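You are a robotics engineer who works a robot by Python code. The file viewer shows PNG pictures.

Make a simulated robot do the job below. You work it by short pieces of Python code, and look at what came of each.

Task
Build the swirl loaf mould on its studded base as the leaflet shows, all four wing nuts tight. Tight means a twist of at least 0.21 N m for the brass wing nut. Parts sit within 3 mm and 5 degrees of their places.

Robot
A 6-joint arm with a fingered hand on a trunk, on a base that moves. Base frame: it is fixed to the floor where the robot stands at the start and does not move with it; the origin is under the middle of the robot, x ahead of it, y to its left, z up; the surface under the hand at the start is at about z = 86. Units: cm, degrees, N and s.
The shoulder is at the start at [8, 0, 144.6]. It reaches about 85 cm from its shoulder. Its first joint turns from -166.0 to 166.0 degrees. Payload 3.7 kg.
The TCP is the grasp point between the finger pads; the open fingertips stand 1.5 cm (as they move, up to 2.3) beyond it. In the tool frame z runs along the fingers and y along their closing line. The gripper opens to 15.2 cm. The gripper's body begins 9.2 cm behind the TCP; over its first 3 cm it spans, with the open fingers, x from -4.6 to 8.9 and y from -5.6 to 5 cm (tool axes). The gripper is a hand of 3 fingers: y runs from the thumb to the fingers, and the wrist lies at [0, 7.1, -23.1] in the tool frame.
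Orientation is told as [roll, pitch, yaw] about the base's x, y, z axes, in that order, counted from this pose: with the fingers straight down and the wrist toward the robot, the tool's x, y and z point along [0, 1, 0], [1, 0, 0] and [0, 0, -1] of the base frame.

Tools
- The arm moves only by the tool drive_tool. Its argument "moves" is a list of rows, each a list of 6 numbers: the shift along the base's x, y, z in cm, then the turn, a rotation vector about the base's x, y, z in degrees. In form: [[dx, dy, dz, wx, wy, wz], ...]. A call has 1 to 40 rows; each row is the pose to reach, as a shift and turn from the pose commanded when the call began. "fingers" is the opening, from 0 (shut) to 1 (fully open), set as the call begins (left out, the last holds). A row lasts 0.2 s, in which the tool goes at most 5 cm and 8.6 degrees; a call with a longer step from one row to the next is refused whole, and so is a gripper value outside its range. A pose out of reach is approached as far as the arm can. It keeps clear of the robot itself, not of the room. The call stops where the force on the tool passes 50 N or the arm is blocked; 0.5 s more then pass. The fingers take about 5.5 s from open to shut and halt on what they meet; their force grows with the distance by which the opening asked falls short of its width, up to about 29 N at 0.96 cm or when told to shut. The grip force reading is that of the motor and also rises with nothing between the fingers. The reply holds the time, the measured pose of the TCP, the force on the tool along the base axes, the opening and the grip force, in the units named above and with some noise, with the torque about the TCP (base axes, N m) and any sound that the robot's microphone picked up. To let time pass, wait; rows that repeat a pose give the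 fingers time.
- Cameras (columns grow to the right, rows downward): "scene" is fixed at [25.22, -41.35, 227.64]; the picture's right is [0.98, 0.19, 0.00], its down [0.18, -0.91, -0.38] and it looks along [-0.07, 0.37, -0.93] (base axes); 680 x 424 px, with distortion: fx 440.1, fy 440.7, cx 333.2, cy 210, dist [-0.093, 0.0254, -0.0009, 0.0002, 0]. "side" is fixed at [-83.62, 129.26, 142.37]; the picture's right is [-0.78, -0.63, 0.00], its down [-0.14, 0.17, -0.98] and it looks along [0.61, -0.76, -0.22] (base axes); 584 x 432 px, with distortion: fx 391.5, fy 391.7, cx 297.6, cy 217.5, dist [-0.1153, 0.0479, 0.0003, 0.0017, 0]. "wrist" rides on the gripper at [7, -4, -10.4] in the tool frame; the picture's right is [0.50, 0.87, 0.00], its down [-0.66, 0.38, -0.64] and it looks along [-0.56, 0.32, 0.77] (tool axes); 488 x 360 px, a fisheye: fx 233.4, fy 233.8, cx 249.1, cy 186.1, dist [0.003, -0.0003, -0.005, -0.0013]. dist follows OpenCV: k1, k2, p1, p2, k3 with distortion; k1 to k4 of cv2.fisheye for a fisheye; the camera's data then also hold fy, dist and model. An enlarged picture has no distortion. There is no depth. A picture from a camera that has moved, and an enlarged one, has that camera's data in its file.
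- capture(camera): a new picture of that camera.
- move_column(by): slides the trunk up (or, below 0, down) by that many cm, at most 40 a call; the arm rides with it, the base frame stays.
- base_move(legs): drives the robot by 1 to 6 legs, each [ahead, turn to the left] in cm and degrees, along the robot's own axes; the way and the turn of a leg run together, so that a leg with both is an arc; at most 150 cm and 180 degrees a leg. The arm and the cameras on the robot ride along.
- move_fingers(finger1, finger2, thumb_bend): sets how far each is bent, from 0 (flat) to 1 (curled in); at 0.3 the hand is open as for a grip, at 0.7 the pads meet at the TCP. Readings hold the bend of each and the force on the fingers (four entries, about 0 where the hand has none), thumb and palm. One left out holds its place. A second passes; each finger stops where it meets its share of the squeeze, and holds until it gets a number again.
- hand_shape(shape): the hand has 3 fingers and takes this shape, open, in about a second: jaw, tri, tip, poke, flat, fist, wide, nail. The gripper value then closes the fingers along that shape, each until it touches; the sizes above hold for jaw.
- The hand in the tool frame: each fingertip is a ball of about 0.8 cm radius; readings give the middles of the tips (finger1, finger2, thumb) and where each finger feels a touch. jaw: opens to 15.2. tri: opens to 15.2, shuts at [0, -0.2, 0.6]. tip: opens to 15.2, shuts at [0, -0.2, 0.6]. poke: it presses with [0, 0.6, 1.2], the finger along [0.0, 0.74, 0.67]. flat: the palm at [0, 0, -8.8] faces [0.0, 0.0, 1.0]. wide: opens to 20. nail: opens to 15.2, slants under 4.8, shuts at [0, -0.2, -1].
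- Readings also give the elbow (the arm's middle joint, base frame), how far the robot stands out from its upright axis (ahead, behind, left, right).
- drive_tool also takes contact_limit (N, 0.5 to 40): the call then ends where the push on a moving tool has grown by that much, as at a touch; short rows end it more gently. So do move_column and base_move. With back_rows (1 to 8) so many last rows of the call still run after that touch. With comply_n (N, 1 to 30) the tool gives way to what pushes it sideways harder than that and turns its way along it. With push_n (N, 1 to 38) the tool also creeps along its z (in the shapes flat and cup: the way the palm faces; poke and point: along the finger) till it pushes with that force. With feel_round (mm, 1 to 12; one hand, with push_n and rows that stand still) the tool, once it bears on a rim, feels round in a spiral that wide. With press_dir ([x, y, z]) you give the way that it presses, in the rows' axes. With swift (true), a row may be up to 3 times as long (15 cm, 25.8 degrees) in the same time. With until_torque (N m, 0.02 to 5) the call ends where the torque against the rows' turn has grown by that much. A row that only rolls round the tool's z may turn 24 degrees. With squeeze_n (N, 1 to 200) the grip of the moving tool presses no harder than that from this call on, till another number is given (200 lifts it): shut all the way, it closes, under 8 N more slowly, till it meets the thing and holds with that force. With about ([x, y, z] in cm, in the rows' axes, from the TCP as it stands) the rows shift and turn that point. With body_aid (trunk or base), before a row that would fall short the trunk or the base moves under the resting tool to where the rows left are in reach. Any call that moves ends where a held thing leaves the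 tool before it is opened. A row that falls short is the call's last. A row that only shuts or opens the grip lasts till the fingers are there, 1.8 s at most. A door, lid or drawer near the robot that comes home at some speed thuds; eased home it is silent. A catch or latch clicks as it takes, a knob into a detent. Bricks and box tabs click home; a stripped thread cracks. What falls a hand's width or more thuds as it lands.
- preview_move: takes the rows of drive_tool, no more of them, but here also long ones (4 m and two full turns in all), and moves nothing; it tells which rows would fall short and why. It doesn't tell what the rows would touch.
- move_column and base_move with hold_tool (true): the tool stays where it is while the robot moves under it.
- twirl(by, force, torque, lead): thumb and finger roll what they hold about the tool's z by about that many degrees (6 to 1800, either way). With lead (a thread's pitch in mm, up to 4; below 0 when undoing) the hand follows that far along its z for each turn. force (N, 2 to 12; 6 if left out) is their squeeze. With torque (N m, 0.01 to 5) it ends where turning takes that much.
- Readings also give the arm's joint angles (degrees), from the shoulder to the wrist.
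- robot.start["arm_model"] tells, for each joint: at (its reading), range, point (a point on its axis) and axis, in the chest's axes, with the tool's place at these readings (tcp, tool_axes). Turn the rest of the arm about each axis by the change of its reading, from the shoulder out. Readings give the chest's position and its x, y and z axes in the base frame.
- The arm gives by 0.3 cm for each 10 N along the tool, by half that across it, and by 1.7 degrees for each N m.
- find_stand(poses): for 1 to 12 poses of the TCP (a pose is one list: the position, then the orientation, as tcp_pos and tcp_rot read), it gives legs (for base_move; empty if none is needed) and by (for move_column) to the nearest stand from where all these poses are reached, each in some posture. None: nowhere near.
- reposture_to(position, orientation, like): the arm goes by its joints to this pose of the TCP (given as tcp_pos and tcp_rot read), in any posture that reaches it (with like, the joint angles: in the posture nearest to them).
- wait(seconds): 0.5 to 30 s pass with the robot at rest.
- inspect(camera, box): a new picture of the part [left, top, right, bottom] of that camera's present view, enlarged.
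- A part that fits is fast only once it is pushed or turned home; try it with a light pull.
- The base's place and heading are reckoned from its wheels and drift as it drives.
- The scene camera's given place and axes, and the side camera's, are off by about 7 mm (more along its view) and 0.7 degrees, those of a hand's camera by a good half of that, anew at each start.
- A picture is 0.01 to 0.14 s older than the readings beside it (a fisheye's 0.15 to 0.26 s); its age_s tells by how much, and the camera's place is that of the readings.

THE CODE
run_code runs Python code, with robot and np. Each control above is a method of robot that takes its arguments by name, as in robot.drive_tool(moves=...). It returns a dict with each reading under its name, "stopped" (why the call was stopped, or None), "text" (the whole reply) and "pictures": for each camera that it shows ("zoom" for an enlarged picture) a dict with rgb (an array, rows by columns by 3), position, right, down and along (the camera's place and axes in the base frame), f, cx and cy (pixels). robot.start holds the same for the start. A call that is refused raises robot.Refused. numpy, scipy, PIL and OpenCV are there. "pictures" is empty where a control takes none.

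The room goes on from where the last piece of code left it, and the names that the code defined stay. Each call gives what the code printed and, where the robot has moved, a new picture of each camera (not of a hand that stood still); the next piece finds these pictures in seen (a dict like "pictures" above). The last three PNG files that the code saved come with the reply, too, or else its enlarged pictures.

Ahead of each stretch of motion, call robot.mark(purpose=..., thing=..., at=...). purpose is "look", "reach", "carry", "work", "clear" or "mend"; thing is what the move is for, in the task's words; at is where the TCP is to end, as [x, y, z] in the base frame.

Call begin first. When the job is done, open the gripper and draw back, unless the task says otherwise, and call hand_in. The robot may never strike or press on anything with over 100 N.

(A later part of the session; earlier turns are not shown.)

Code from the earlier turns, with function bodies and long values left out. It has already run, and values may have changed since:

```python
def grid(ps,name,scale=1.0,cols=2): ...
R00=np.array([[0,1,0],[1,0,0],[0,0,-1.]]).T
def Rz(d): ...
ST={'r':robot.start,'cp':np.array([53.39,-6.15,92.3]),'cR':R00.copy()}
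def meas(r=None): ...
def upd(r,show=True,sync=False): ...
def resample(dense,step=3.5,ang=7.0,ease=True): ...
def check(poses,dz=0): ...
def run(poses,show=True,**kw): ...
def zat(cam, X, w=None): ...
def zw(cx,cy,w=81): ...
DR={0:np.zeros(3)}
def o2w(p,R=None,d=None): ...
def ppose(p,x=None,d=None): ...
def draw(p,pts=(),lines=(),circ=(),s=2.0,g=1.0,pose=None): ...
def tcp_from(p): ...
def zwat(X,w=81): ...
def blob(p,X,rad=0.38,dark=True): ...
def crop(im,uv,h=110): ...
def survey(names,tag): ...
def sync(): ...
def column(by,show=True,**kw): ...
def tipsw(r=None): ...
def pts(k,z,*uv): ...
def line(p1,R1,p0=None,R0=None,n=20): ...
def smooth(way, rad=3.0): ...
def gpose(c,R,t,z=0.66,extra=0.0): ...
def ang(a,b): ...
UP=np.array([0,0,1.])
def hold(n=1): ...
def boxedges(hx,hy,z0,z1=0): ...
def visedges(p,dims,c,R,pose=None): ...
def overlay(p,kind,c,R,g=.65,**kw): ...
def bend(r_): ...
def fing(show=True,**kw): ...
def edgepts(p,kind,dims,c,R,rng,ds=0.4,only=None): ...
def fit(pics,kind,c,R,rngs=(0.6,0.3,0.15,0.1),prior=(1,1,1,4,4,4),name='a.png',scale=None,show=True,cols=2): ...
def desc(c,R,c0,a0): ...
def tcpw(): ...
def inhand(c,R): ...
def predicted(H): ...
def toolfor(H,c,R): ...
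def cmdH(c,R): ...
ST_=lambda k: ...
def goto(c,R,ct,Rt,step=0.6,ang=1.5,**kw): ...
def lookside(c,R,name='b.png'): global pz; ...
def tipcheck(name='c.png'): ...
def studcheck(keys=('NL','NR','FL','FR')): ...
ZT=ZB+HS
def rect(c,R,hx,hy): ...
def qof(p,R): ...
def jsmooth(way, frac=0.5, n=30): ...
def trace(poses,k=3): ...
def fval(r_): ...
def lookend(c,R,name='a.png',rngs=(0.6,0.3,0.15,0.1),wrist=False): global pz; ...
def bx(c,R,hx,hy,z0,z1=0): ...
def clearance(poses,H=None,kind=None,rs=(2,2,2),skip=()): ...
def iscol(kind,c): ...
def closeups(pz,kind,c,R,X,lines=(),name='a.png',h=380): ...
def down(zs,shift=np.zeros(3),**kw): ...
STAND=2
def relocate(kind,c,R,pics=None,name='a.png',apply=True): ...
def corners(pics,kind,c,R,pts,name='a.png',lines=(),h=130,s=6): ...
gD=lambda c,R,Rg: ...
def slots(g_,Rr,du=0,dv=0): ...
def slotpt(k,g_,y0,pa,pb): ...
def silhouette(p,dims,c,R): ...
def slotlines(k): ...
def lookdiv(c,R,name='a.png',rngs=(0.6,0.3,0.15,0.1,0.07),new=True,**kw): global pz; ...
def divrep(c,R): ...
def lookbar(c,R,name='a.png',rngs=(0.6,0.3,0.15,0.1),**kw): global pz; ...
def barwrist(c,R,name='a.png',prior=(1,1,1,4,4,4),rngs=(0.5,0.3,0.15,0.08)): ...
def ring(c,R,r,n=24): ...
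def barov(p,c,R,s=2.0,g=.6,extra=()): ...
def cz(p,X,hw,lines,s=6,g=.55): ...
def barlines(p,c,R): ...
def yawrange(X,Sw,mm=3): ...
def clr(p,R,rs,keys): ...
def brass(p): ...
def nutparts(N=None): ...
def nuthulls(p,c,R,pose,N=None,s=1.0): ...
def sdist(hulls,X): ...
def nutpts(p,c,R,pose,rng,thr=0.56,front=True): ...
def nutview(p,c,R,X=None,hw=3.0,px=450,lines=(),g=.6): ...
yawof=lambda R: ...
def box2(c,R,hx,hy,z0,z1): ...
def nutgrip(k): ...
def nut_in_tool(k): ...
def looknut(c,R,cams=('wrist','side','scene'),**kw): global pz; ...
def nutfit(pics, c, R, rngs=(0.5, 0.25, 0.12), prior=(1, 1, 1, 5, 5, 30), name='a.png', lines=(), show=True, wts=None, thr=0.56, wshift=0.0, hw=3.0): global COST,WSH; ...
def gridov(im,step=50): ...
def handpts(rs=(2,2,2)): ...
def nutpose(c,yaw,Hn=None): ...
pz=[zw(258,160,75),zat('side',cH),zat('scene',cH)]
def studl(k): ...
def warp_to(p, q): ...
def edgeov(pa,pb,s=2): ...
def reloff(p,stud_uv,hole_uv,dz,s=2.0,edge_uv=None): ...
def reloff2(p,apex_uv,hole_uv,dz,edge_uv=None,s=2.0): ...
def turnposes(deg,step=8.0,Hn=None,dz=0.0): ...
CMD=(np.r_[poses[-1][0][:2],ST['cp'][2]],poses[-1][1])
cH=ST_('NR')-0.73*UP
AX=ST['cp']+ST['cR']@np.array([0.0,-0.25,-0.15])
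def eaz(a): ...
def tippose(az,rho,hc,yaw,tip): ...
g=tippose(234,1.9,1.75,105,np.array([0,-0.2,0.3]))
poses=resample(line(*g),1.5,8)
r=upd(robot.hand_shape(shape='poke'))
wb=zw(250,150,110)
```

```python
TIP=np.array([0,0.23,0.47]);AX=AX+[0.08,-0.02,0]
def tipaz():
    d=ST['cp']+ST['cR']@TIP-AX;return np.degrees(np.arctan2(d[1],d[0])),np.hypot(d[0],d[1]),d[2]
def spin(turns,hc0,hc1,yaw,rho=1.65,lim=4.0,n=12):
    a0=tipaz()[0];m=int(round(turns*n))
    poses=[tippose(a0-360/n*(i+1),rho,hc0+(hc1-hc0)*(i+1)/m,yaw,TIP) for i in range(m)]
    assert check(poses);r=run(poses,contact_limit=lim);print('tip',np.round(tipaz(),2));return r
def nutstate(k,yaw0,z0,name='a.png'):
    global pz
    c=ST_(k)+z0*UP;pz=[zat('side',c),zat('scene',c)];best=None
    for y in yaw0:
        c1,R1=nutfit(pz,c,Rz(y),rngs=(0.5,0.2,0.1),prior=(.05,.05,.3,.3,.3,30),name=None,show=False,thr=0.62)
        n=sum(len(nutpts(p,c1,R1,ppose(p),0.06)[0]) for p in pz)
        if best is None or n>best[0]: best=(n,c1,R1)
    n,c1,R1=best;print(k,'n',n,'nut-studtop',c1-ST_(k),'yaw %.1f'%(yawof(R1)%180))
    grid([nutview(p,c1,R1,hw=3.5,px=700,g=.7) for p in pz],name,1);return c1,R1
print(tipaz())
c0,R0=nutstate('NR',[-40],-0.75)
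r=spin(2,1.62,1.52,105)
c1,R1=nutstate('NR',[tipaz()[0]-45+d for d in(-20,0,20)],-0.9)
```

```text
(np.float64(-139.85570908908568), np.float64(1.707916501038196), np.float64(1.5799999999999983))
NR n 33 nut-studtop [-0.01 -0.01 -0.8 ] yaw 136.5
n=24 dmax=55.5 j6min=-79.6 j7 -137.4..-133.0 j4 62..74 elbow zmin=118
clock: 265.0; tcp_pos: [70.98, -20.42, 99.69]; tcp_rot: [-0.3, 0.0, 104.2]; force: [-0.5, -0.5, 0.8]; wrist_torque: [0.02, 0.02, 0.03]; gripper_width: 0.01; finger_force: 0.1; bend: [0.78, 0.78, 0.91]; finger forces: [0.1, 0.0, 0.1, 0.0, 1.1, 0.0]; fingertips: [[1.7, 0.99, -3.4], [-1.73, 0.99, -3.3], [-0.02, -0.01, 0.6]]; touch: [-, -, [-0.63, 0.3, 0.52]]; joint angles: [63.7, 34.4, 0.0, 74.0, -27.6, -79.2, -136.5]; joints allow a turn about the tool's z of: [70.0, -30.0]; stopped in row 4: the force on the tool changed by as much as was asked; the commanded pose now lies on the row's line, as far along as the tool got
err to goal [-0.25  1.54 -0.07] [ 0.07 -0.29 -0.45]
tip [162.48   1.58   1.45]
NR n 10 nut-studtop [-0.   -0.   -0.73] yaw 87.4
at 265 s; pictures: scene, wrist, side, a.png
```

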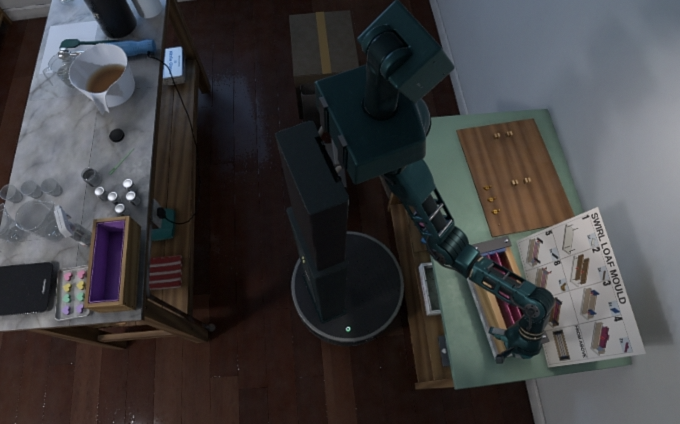

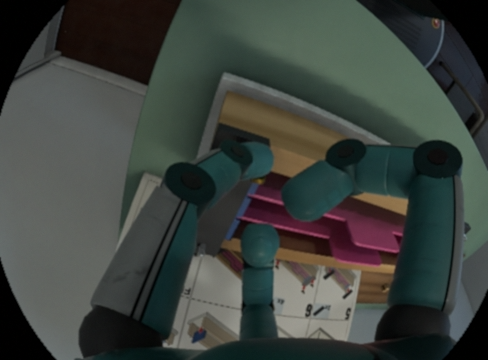

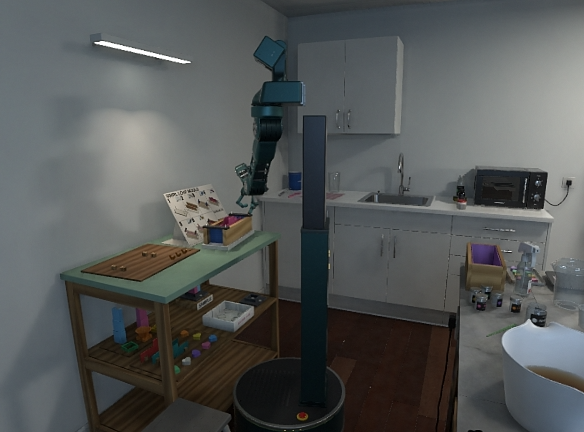

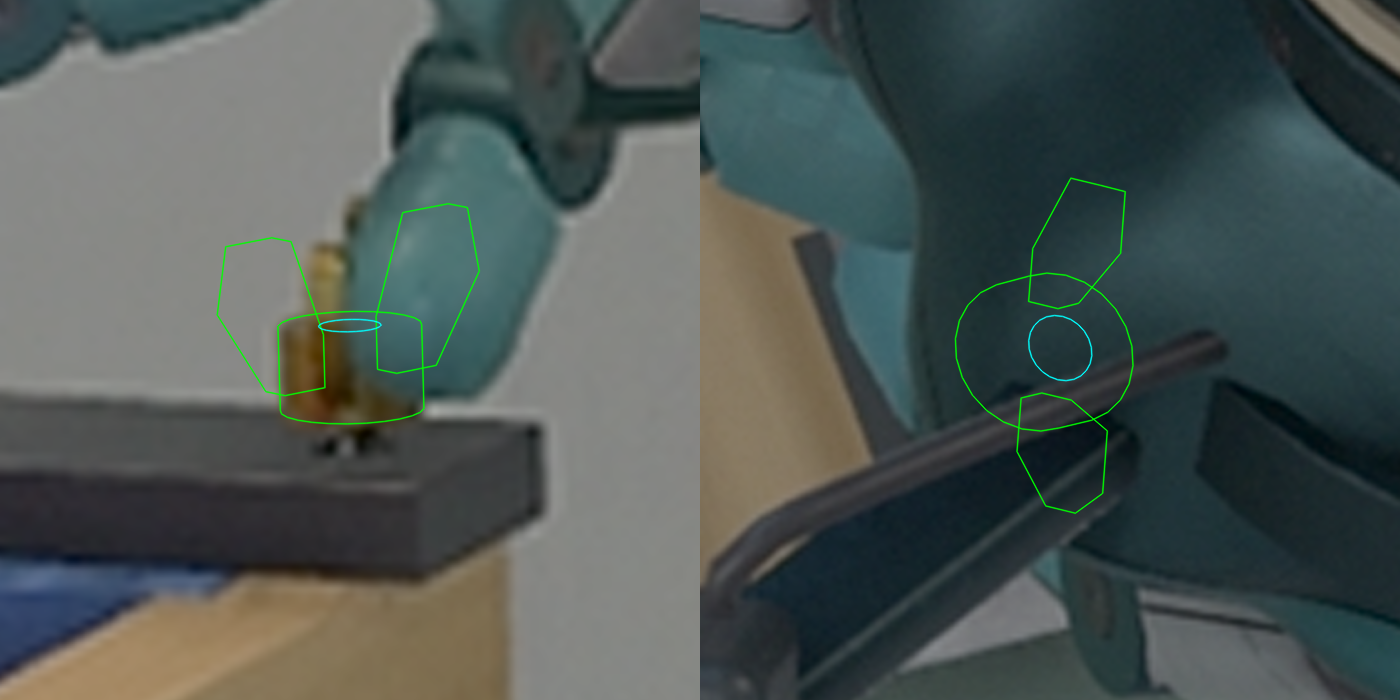

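```python
TIP=np.array([0,-0.15,0.6]);print(tipaz())
r=spin(0.5,1.5,1.55,105,lim=7)
c1,R1=nutstate('NR',[tipaz()[0]-45+d for d in(-20,0,20)],-0.85)
```

```text
(np.float64(175.62280150111644), np.float64(1.4200989043519163), np.float64(1.3200082246515308))
n=6 dmax=55.0 j6min=-80.2 j7 -136.5..-133.2 j4 64..76 elbow zmin=118
clock: 267.6; tcp_pos: [73.93, -20.37, 100.08]; tcp_rot: [0.4, 0.0, 104.7]; force: [1.1, 1.0, 1.8]; wrist_torque: [0.01, -0.01, 0.01]; gripper_width: 0.01; finger_force: 0.0; bend: [0.78, 0.78, 0.88]; finger forces: [0.0, 0.0, 0.1, 0.0, 2.1, 0.0]; fingertips: [[1.7, 0.99, -3.4], [-1.73, 0.99, -3.3], [0.02, -0.26, 0.75]]; touch: [-, -, [0.71, -1.03, 0.41]]; joint angles: [62.0, 40.1, 0.0, 63.8, -28.9, -76.0, -133.5]; joints allow a turn about the tool's z of: [50.0, -30.0]
err to goal [-0.11  0.28  0.16] [-0.1   0.39  0.05]
tip [-4.38  1.65  1.55]
NR n 111 nut-studtop [ 0.03  0.01 -0.81] yaw 135.1
at 268 s; pictures: scene, wrist, side, a.png
```

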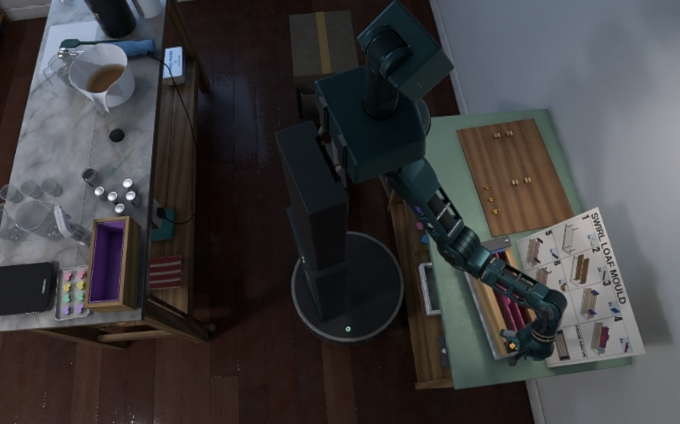

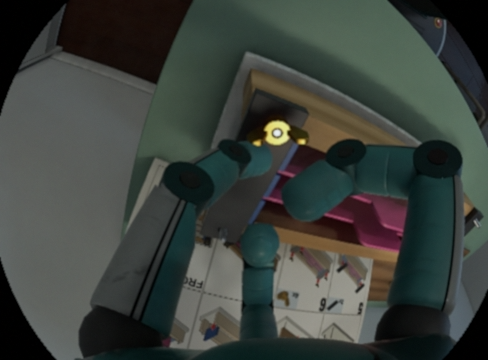

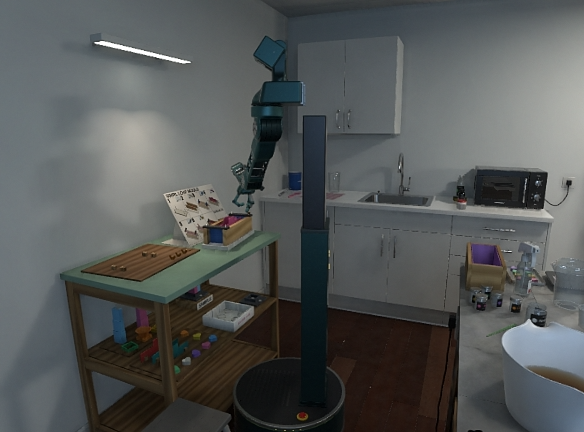

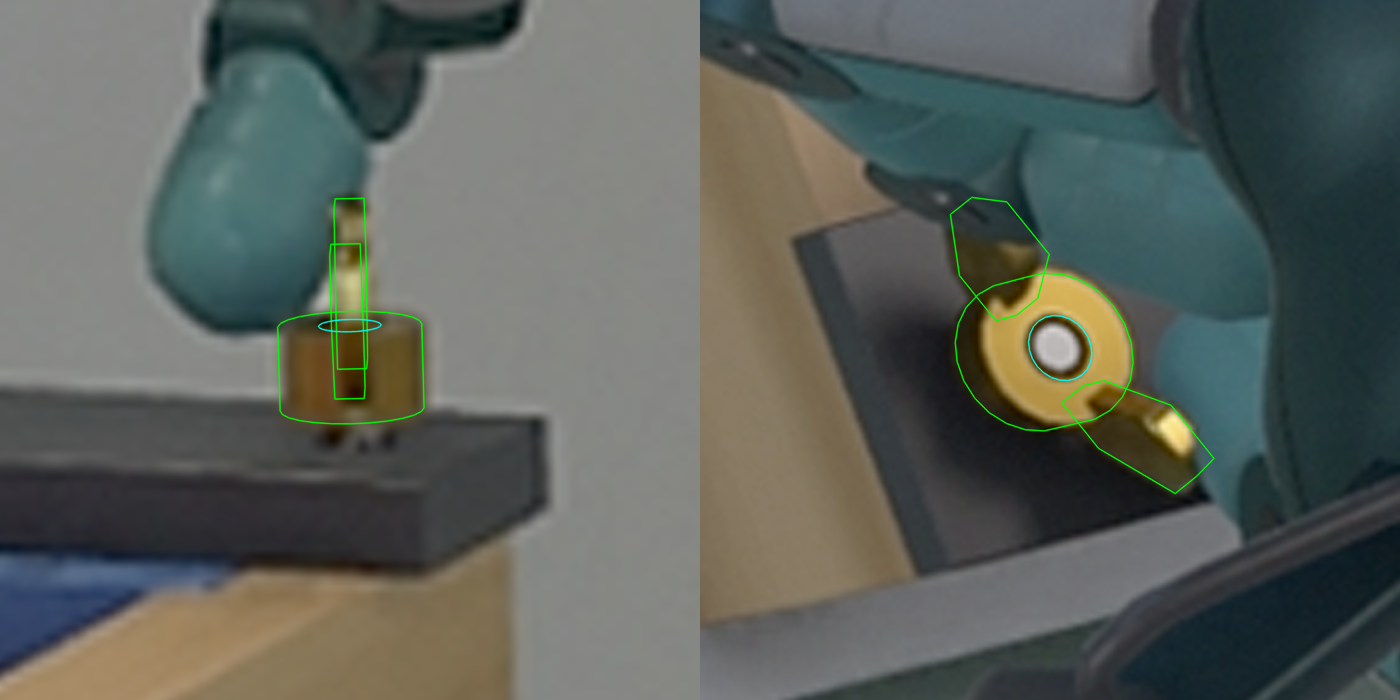

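```python
wa=zwat(ST_('NR'),50)
TIP=np.array([0,-0.25,0.68])
r=spin(2,1.47,1.35,105,lim=7)
c1,R1=nutstate('NR',[tipaz()[0]-42+d for d in(-15,0,15)],-1.0)
wb=zwat(ST_('NR'),50);grid([draw(wa,s=1.5,g=.8),draw(wb,s=1.5,g=.8)],'b.png',1)
```

```text
n=24 dmax=55.2 j6min=-80.2 j7 -137.5..-133.1 j4 63..76 elbow zmin=118
clock: 276.3; tcp_pos: [73.93, -20.37, 99.89]; tcp_rot: [0.4, -0.1, 104.7]; force: [0.5, 1.1, 2.1]; wrist_torque: [-0.01, -0.02, 0.01]; gripper_width: 0.01; finger_force: 0.0; bend: [0.78, 0.78, 0.89]; finger forces: [0.0, 0.0, 0.0, 0.0, 2.3, 0.0]; fingertips: [[1.7, 0.99, -3.4], [-1.73, 0.99, -3.3], [0.04, -0.08, 0.66]]; touch: [-, -, [0.7, -0.88, 0.35]]; joint angles: [62.0, 40.1, 0.0, 63.5, -28.9, -75.7, -133.3]; joints allow a turn about the tool's z of: [50.0, -30.0]
err to goal [-0.08  0.28  0.09] [-0.    0.41  0.05]
tip [-7.59  1.65  1.35]
NR n 114 nut-studtop [ 0.01  0.   -1.  ] yaw 135.4
at 277 s; pictures: scene, wrist, side, a.png, b.png
```

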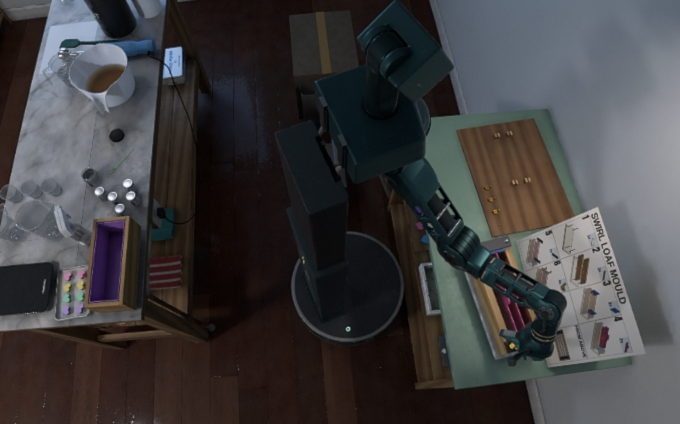

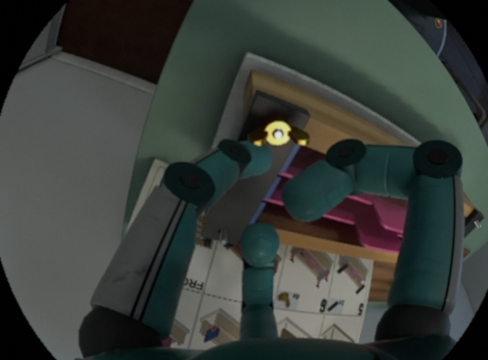

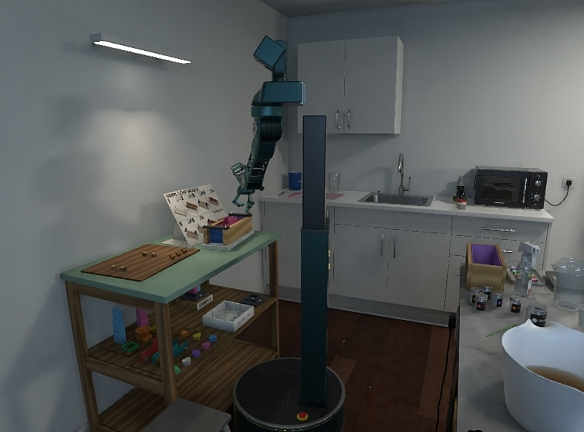

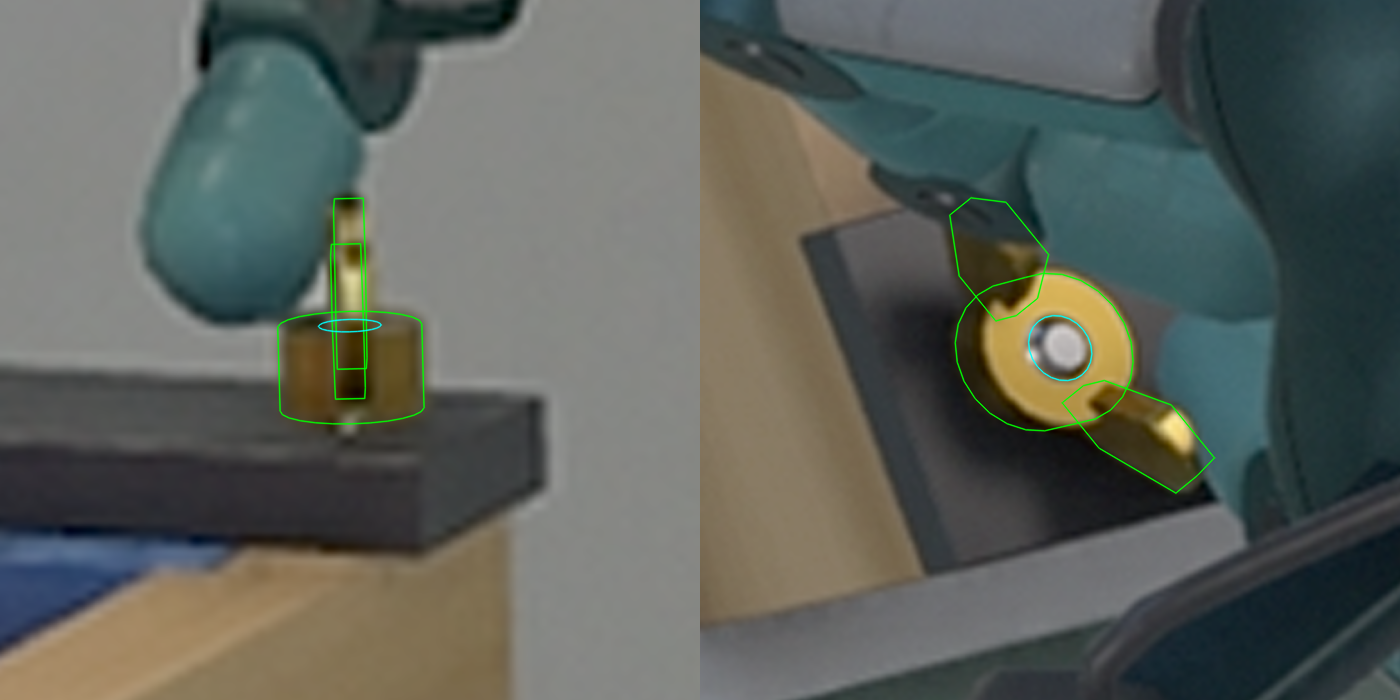

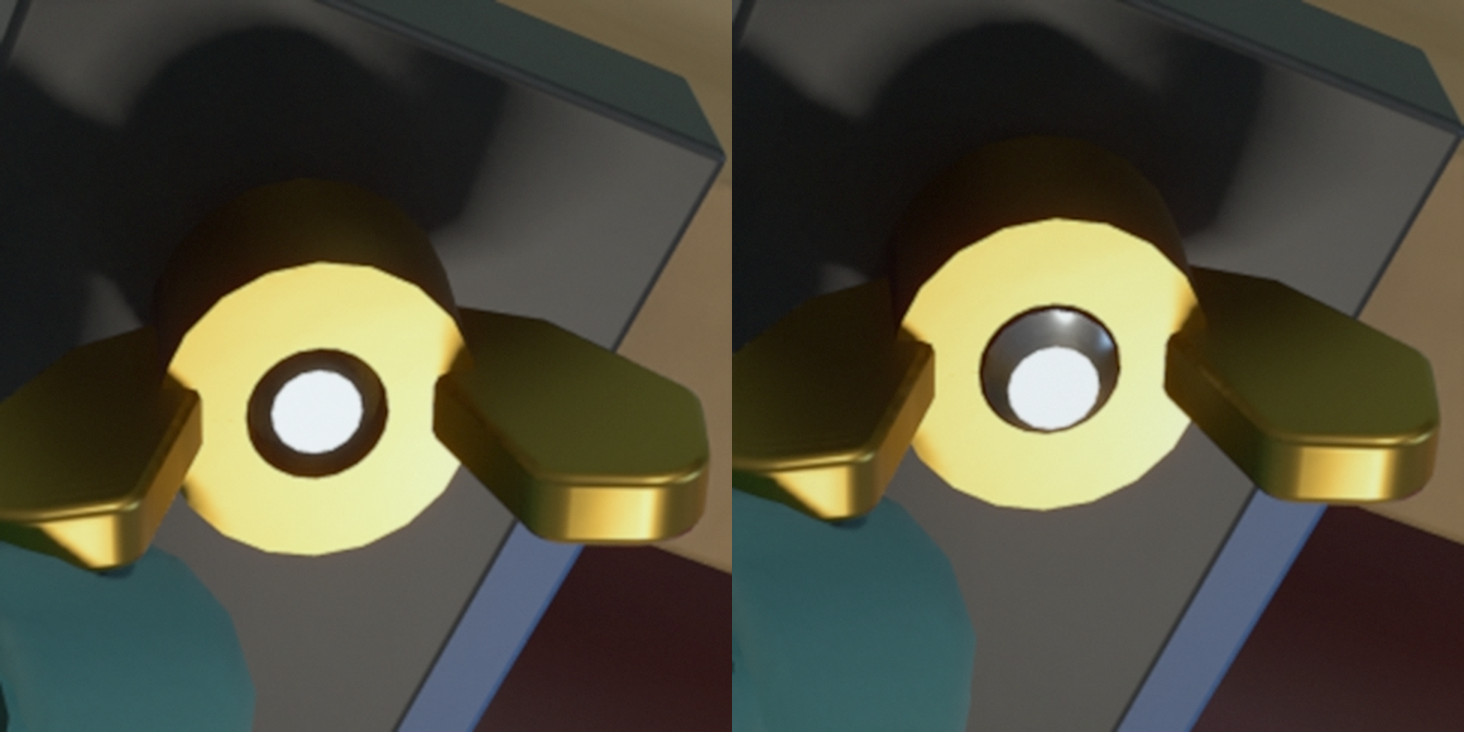

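```python
r=spin(2.25,1.2,1.08,105,lim=7)
c1,R1=nutstate('NR',[tipaz()[0]-42+d for d in(-20,0,20)],-1.15)
wb=zwat(ST_('NR'),60);grid([draw(wb,s=1.5,g=.8)],'b.png',1,1)
```

```text
n=27 dmax=55.3 j6min=-79.8 j7 -137.3..-132.8 j4 63..75 elbow zmin=118
clock: 283.6; tcp_pos: [70.65, -20.79, 99.82]; tcp_rot: [0.0, 0.5, 104.6]; force: [0.7, -5.2, -0.5]; wrist_torque: [-0.03, -0.02, -0.02]; gripper_width: 0.01; finger_force: 0.2; bend: [0.78, 0.78, 0.9]; finger forces: [0.1, 0.0, 0.1, 0.1, 4.3, 0.0]; fingertips: [[1.7, 0.99, -3.4], [-1.73, 0.99, -3.3], [-0.05, 0.09, 0.63]]; touch: [-, -, [-0.4, 0.54, 0.54]]; joint angles: [63.9, 34.0, 0.0, 74.5, -28.0, -78.7, -137.1]; joints allow a turn about the tool's z of: [80.0, -30.0]; stopped in row 19: the force on the tool changed by as much as was asked; the commanded pose now lies on the row's line, as far along as the tool got
err to goal [-1.5   1.28  0.29] [-0.48 -0.13 -0.05]
tip [-168.04    1.76    1.37]
NR n 40 nut-studtop [-0.03 -0.04 -1.1 ] yaw 156.8
at 284 s; pictures: scene, wrist, side, a.png, b.png
```

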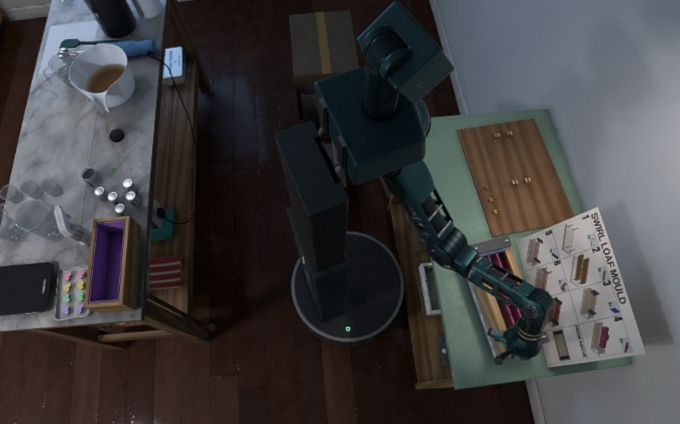

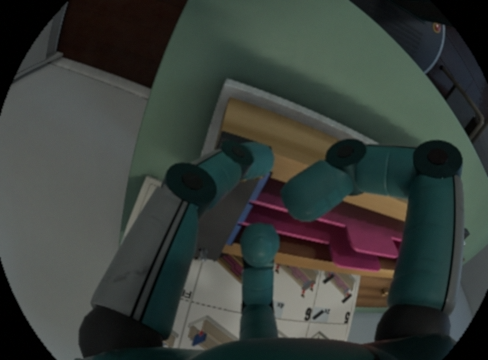

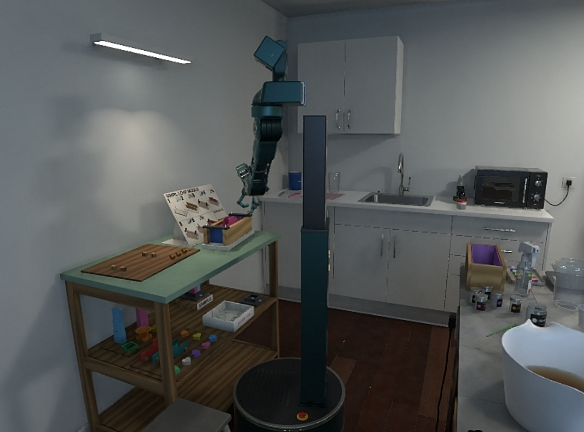

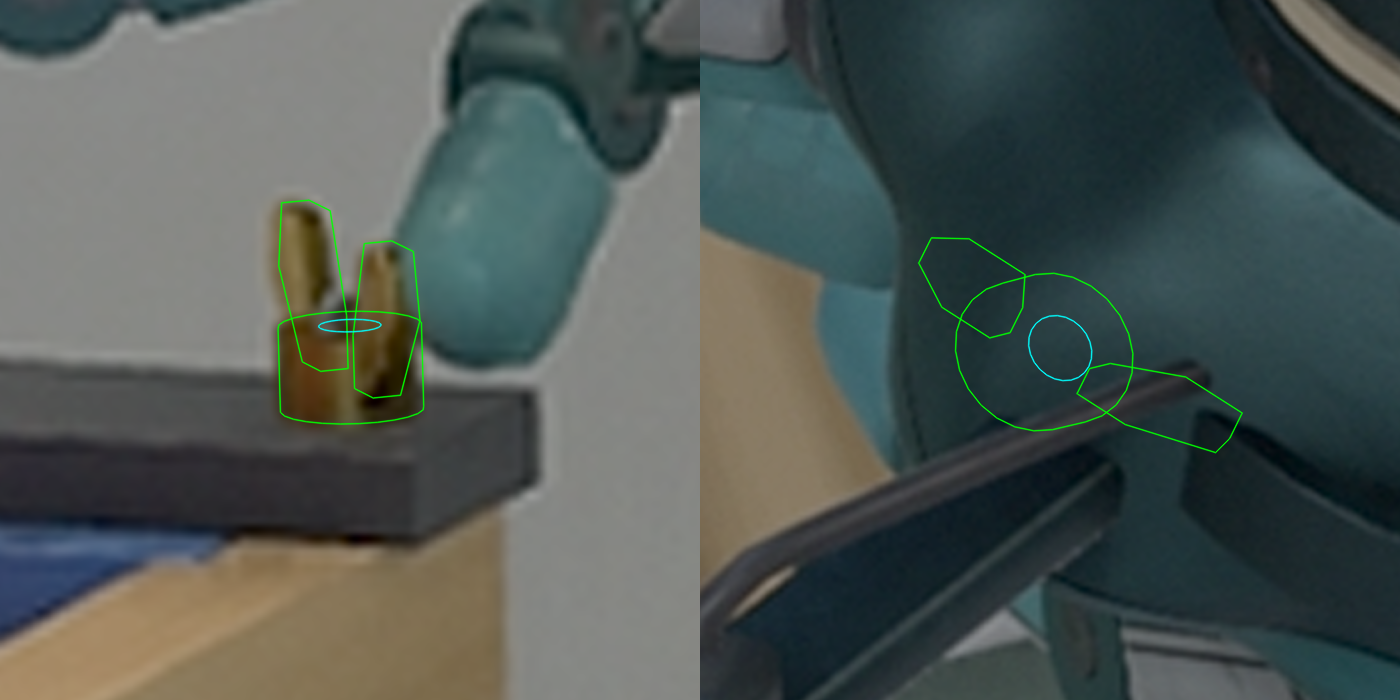

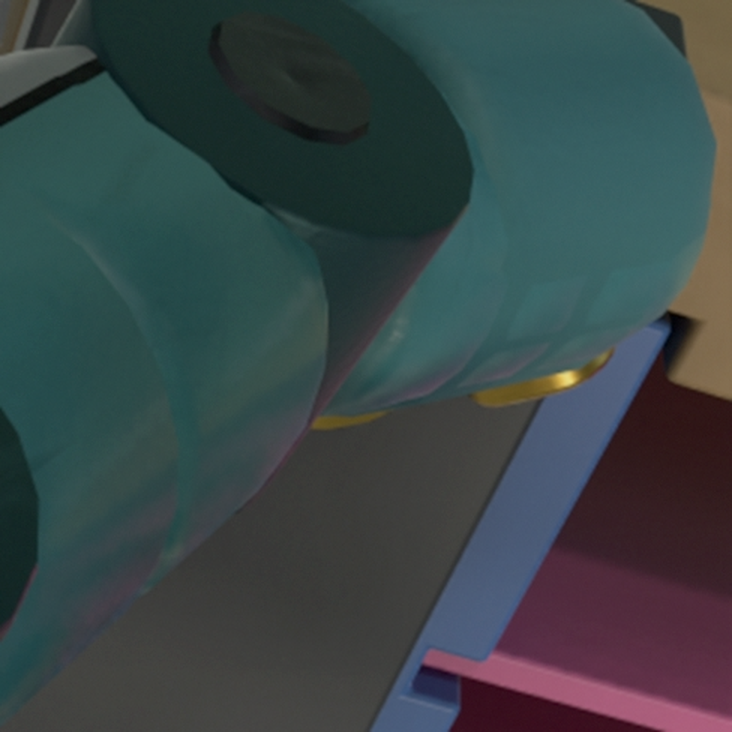

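```python
RT=1.75;HT=np.array([0,1.0,0.0])
def drivepose(yaw,hz):
    # hz: TCP height over the nut's bottom at the start of the thread (AX)
    R=Rz(yaw-DR[STAND][2])@R00;return AX+hz*UP-R@HT,R
AX=AX-[0.04,0,0]
g=drivepose(120,4.0)
back=(ST['cp']+0.3*eaz(156+90)+0.6*UP,ST['cR'])
poses=resample(smooth([back,(ST['cp']+0.3*eaz(246)+2.2*UP,ST['cR']),g],rad=1),1.2,7);assert check(poses)
r=run(poses,show=False)
SHAPE='jaw';clearance([g],rs=(8.4,)*3);SHAPE='nail'
r=upd(robot.hand_shape(shape='nail'),False)
g=drivepose(120,2.0)
poses=hold(1)+resample(line(*g),0.25,7,False)+[g]
r=run(poses,fingers=fval(RT),squeeze_n=29)
c1,R1=nutstate('NR',[156],-1.15)
wb=zwat(ST_('NR'),90);cw,Rw=nutfit([wb],c1,R1,prior=(.5,.5,.3,.5,.5,20),name='b.png',hw=3.5)
o=ppose(wb)[0];cw=o+(cw-o)*(ZT+1-o[2])/(cw[2]-o[2]);p_,R_=o2w(*tcp_from(wb));print('nut in tool',R_.T@(cw-p_),yawof(Rw))
```

```text
n=6 dmax=52.9 j6min=-80.4 j7 -152.3..-137.5 j4 73..77 elbow zmin=118
clearance {'sF': (4.42, 0), 'FR': (4.29, 0), 'endR': (3.93, 0), 'pF': (3.96, 0), 'bar2': (3.25, 0), 'pN': (4.81, 0)}
clock: 290.6; tcp_pos: [72.97, -21.04, 99.79]; tcp_rot: [0.3, -0.4, 119.6]; force: [-1.1, 0.3, -0.9]; wrist_torque: [0.0, -0.03, 0.03]; gripper_width: 1.87; finger_force: 0.0; bend: [0.71, 0.71, 0.57]; finger forces: [0.1, 0.1, 0.0, 0.1, 0.1, 0.0]; fingertips: [[1.55, 0.91, -1.07], [-1.51, 0.83, -1.03], [0.08, -1.87, -1.01]]; joint angles: [65.0, 36.7, 0.0, 69.5, -19.1, -71.3, -151.0]; joints allow a turn about the tool's z of: [70.0, -10.0]
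err to goal [0.08 0.5  0.02] [ 0.2   0.46 -0.05]
NR n 41 nut-studtop [-0.01 -0.01 -1.11] yaw 155.4
['wrist:240 med0.015'] [0. 0. 0.]
nut in tool [0.1  0.77 2.24] 158.61220158905272
at 291 s; pictures: scene, wrist, side, a.png, b.png
```

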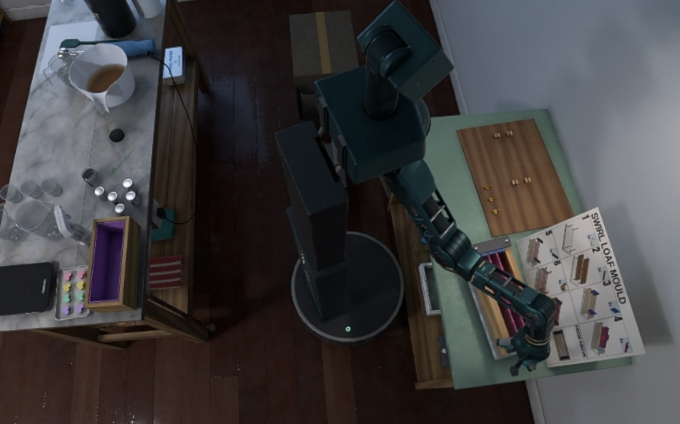

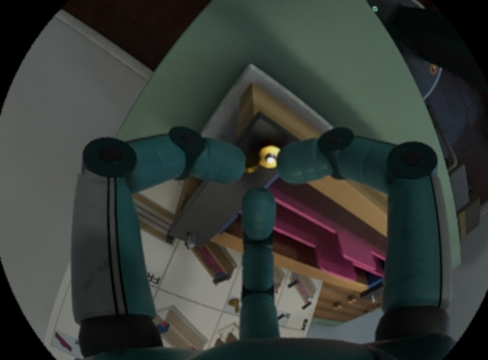

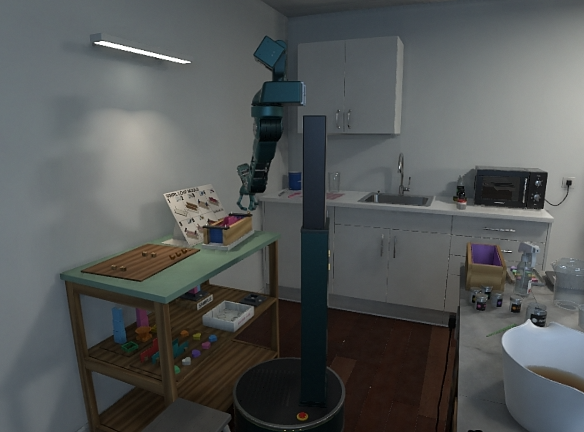

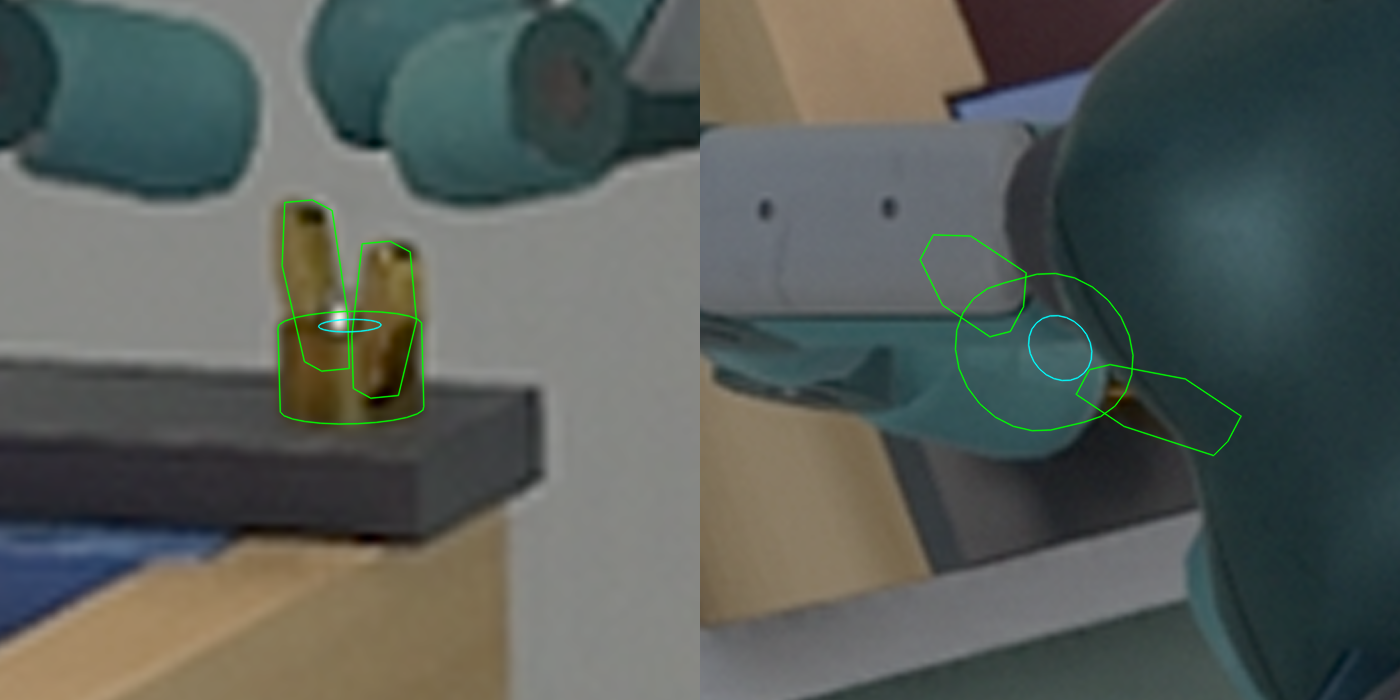

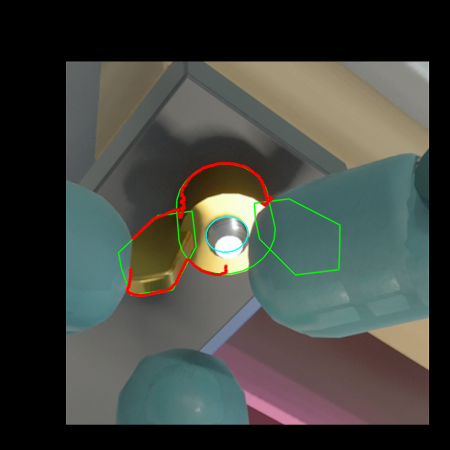

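```python
r=down([0.4,0.9,1.4,1.7,1.85],shift=ST['cR']@[0.03,-0.22,0],contact_limit=3)
wb=zwat(ST_('NR'),90)
grid([draw(wb,s=1.5,g=.6),nutview(zat('side',c1),c1,R1,hw=3.5,px=732,g=.7)],'a.png',1)
```

```text
n=5 dmax=54.6 j6min=-69.7 j7 -151.1..-150.1 j4 66..68 elbow zmin=119
clock: 291.9; tcp_pos: [72.78, -21.39, 97.94]; tcp_rot: [0.3, -0.4, 119.6]; force: [-0.4, 0.0, 0.6]; wrist_torque: [0.01, 0.0, 0.03]; gripper_width: 1.87; finger_force: 0.0; bend: [0.71, 0.71, 0.57]; finger forces: [0.1, 0.1, 0.1, 0.1, 0.0, 0.0]; fingertips: [[1.55, 0.91, -1.07], [-1.51, 0.83, -1.03], [0.08, -1.87, -1.01]]; joint angles: [65.2, 36.6, 0.0, 65.7, -19.5, -67.6, -149.9]; joints allow a turn about the tool's z of: [60.0, -10.0]
err to goal [-0.19  0.36  0.02] [ 0.2   0.46 -0.05]
at 292 s; pictures: scene, wrist, side, a.png
```

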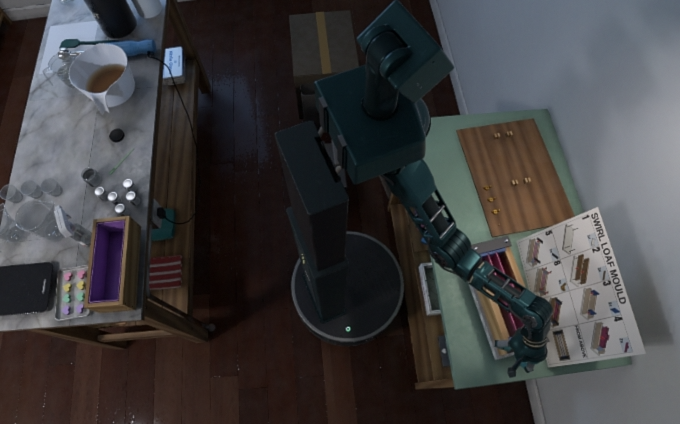

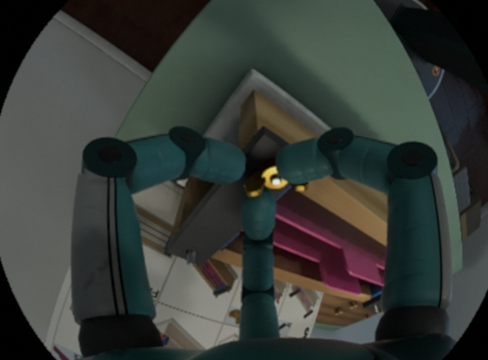

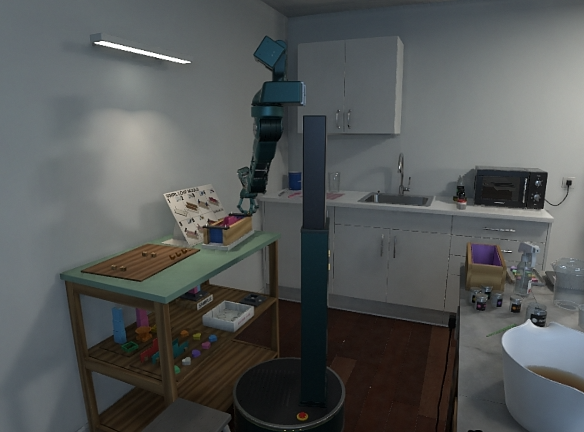

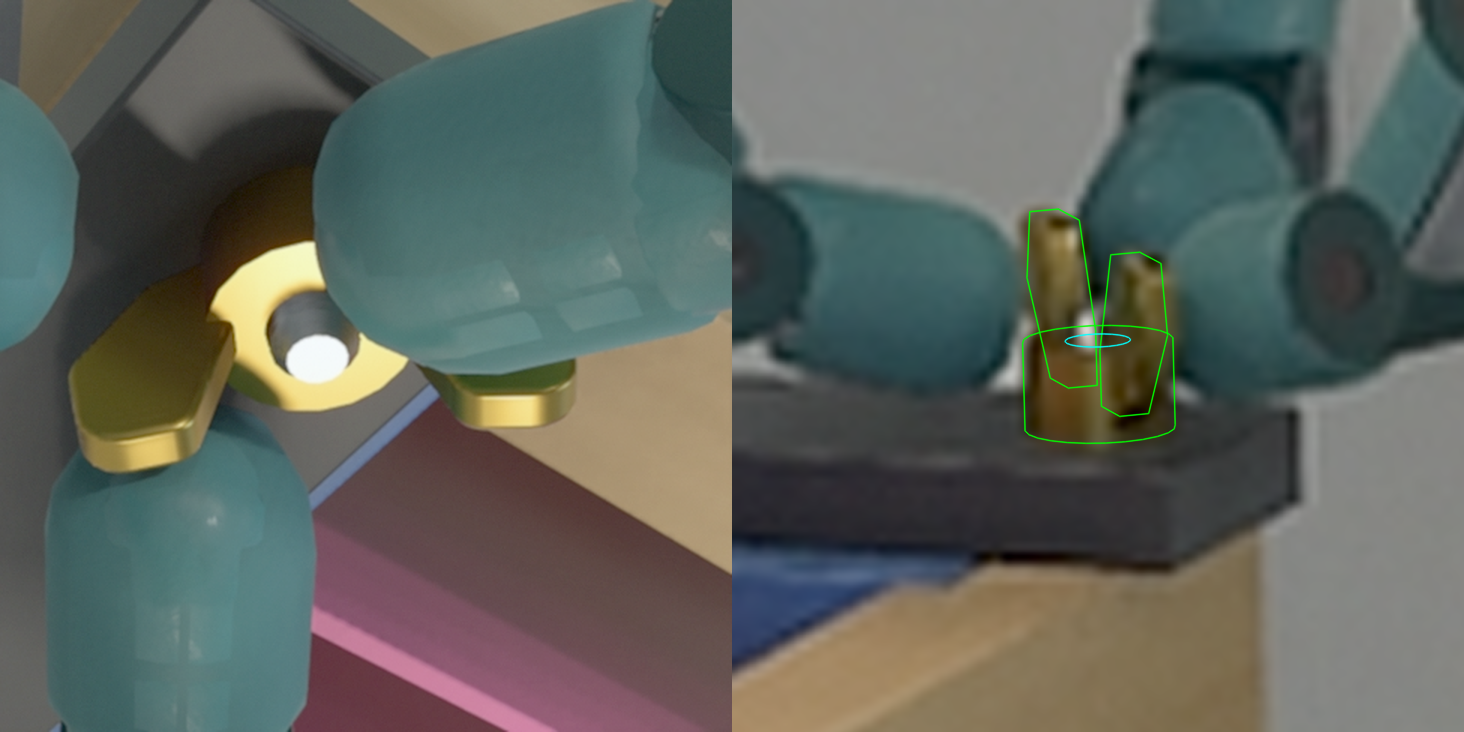

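```python
def tighten(degs,tq,HT_=None):
    HT_=HT if HT_ is None else HT_;ab_=ST['cR']@HT_;p0,R0=ST['cp'].copy(),ST['cR'].copy()
    poses=[(p0+ab_-Rz(-d)@ab_,Rz(-d)@R0) for d in degs];assert check(poses)
    r=robot.drive_tool(moves=[[0,0,0,0,0,-float(d)] for d in degs],about=[float(x) for x in ab_],until_torque=tq)
    ST['cp'],ST['cR']=poses[-1];upd(r);print('torque about stud %.3f'%studtq(r,HT_));return r
def studtq(r,HT_=None):
    d=-meas(r)[1]@(HT if HT_ is None else HT_)/100;F=np.array(r.get('mean force',r['force']))
    return r['wrist_torque'][2]+np.cross(d,F)[2]
r=tighten(np.r_[4,8,11,np.arange(13,56,2.0)],0.25)
c1,R1=nutstate('NR',[r['tcp_rot'][2]+54+d for d in(0,12)],-1.15,name='b.png')
wb=zwat(ST_('NR'),90)
grid([draw(wb,s=1.5,g=.6),nutview(zat('side',c1),c1,R1,hw=3.5,px=732,g=.7)],'a.png',1)
```

```text
n=25 dmax=58.9 j6min=-88.1 j7 -145.6..-93.1 j4 42..65 elbow zmin=119
clock: 298.5; tcp_pos: [71.91, -21.45, 97.85]; tcp_rot: [-0.1, -0.6, 65.2]; force: [-0.8, -2.2, -1.0]; wrist_torque: [0.0, 0.01, 0.23]; gripper_width: 1.91; finger_force: 0.0; bend: [0.71, 0.71, 0.57]; finger forces: [7.8, 6.1, 0.0, 0.0, 0.0, 0.0]; fingertips: [[1.55, 0.91, -1.07], [-1.63, 0.86, -0.91], [0.08, -1.87, -1.01]]; touch: [[1.29, 1.56, -0.97], [-1.3, 0.46, -1.07], -]; joint angles: [62.1, 47.9, 0.0, 43.4, -39.3, -88.4, -93.9]; joints allow a turn about the tool's z of: [10.0, -70.0]
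torque about stud 0.232
NR n 6 nut-studtop [-0.  -0.  -1.1] yaw 118.5
at 298 s; pictures: scene, wrist, side, b.png, a.png
```

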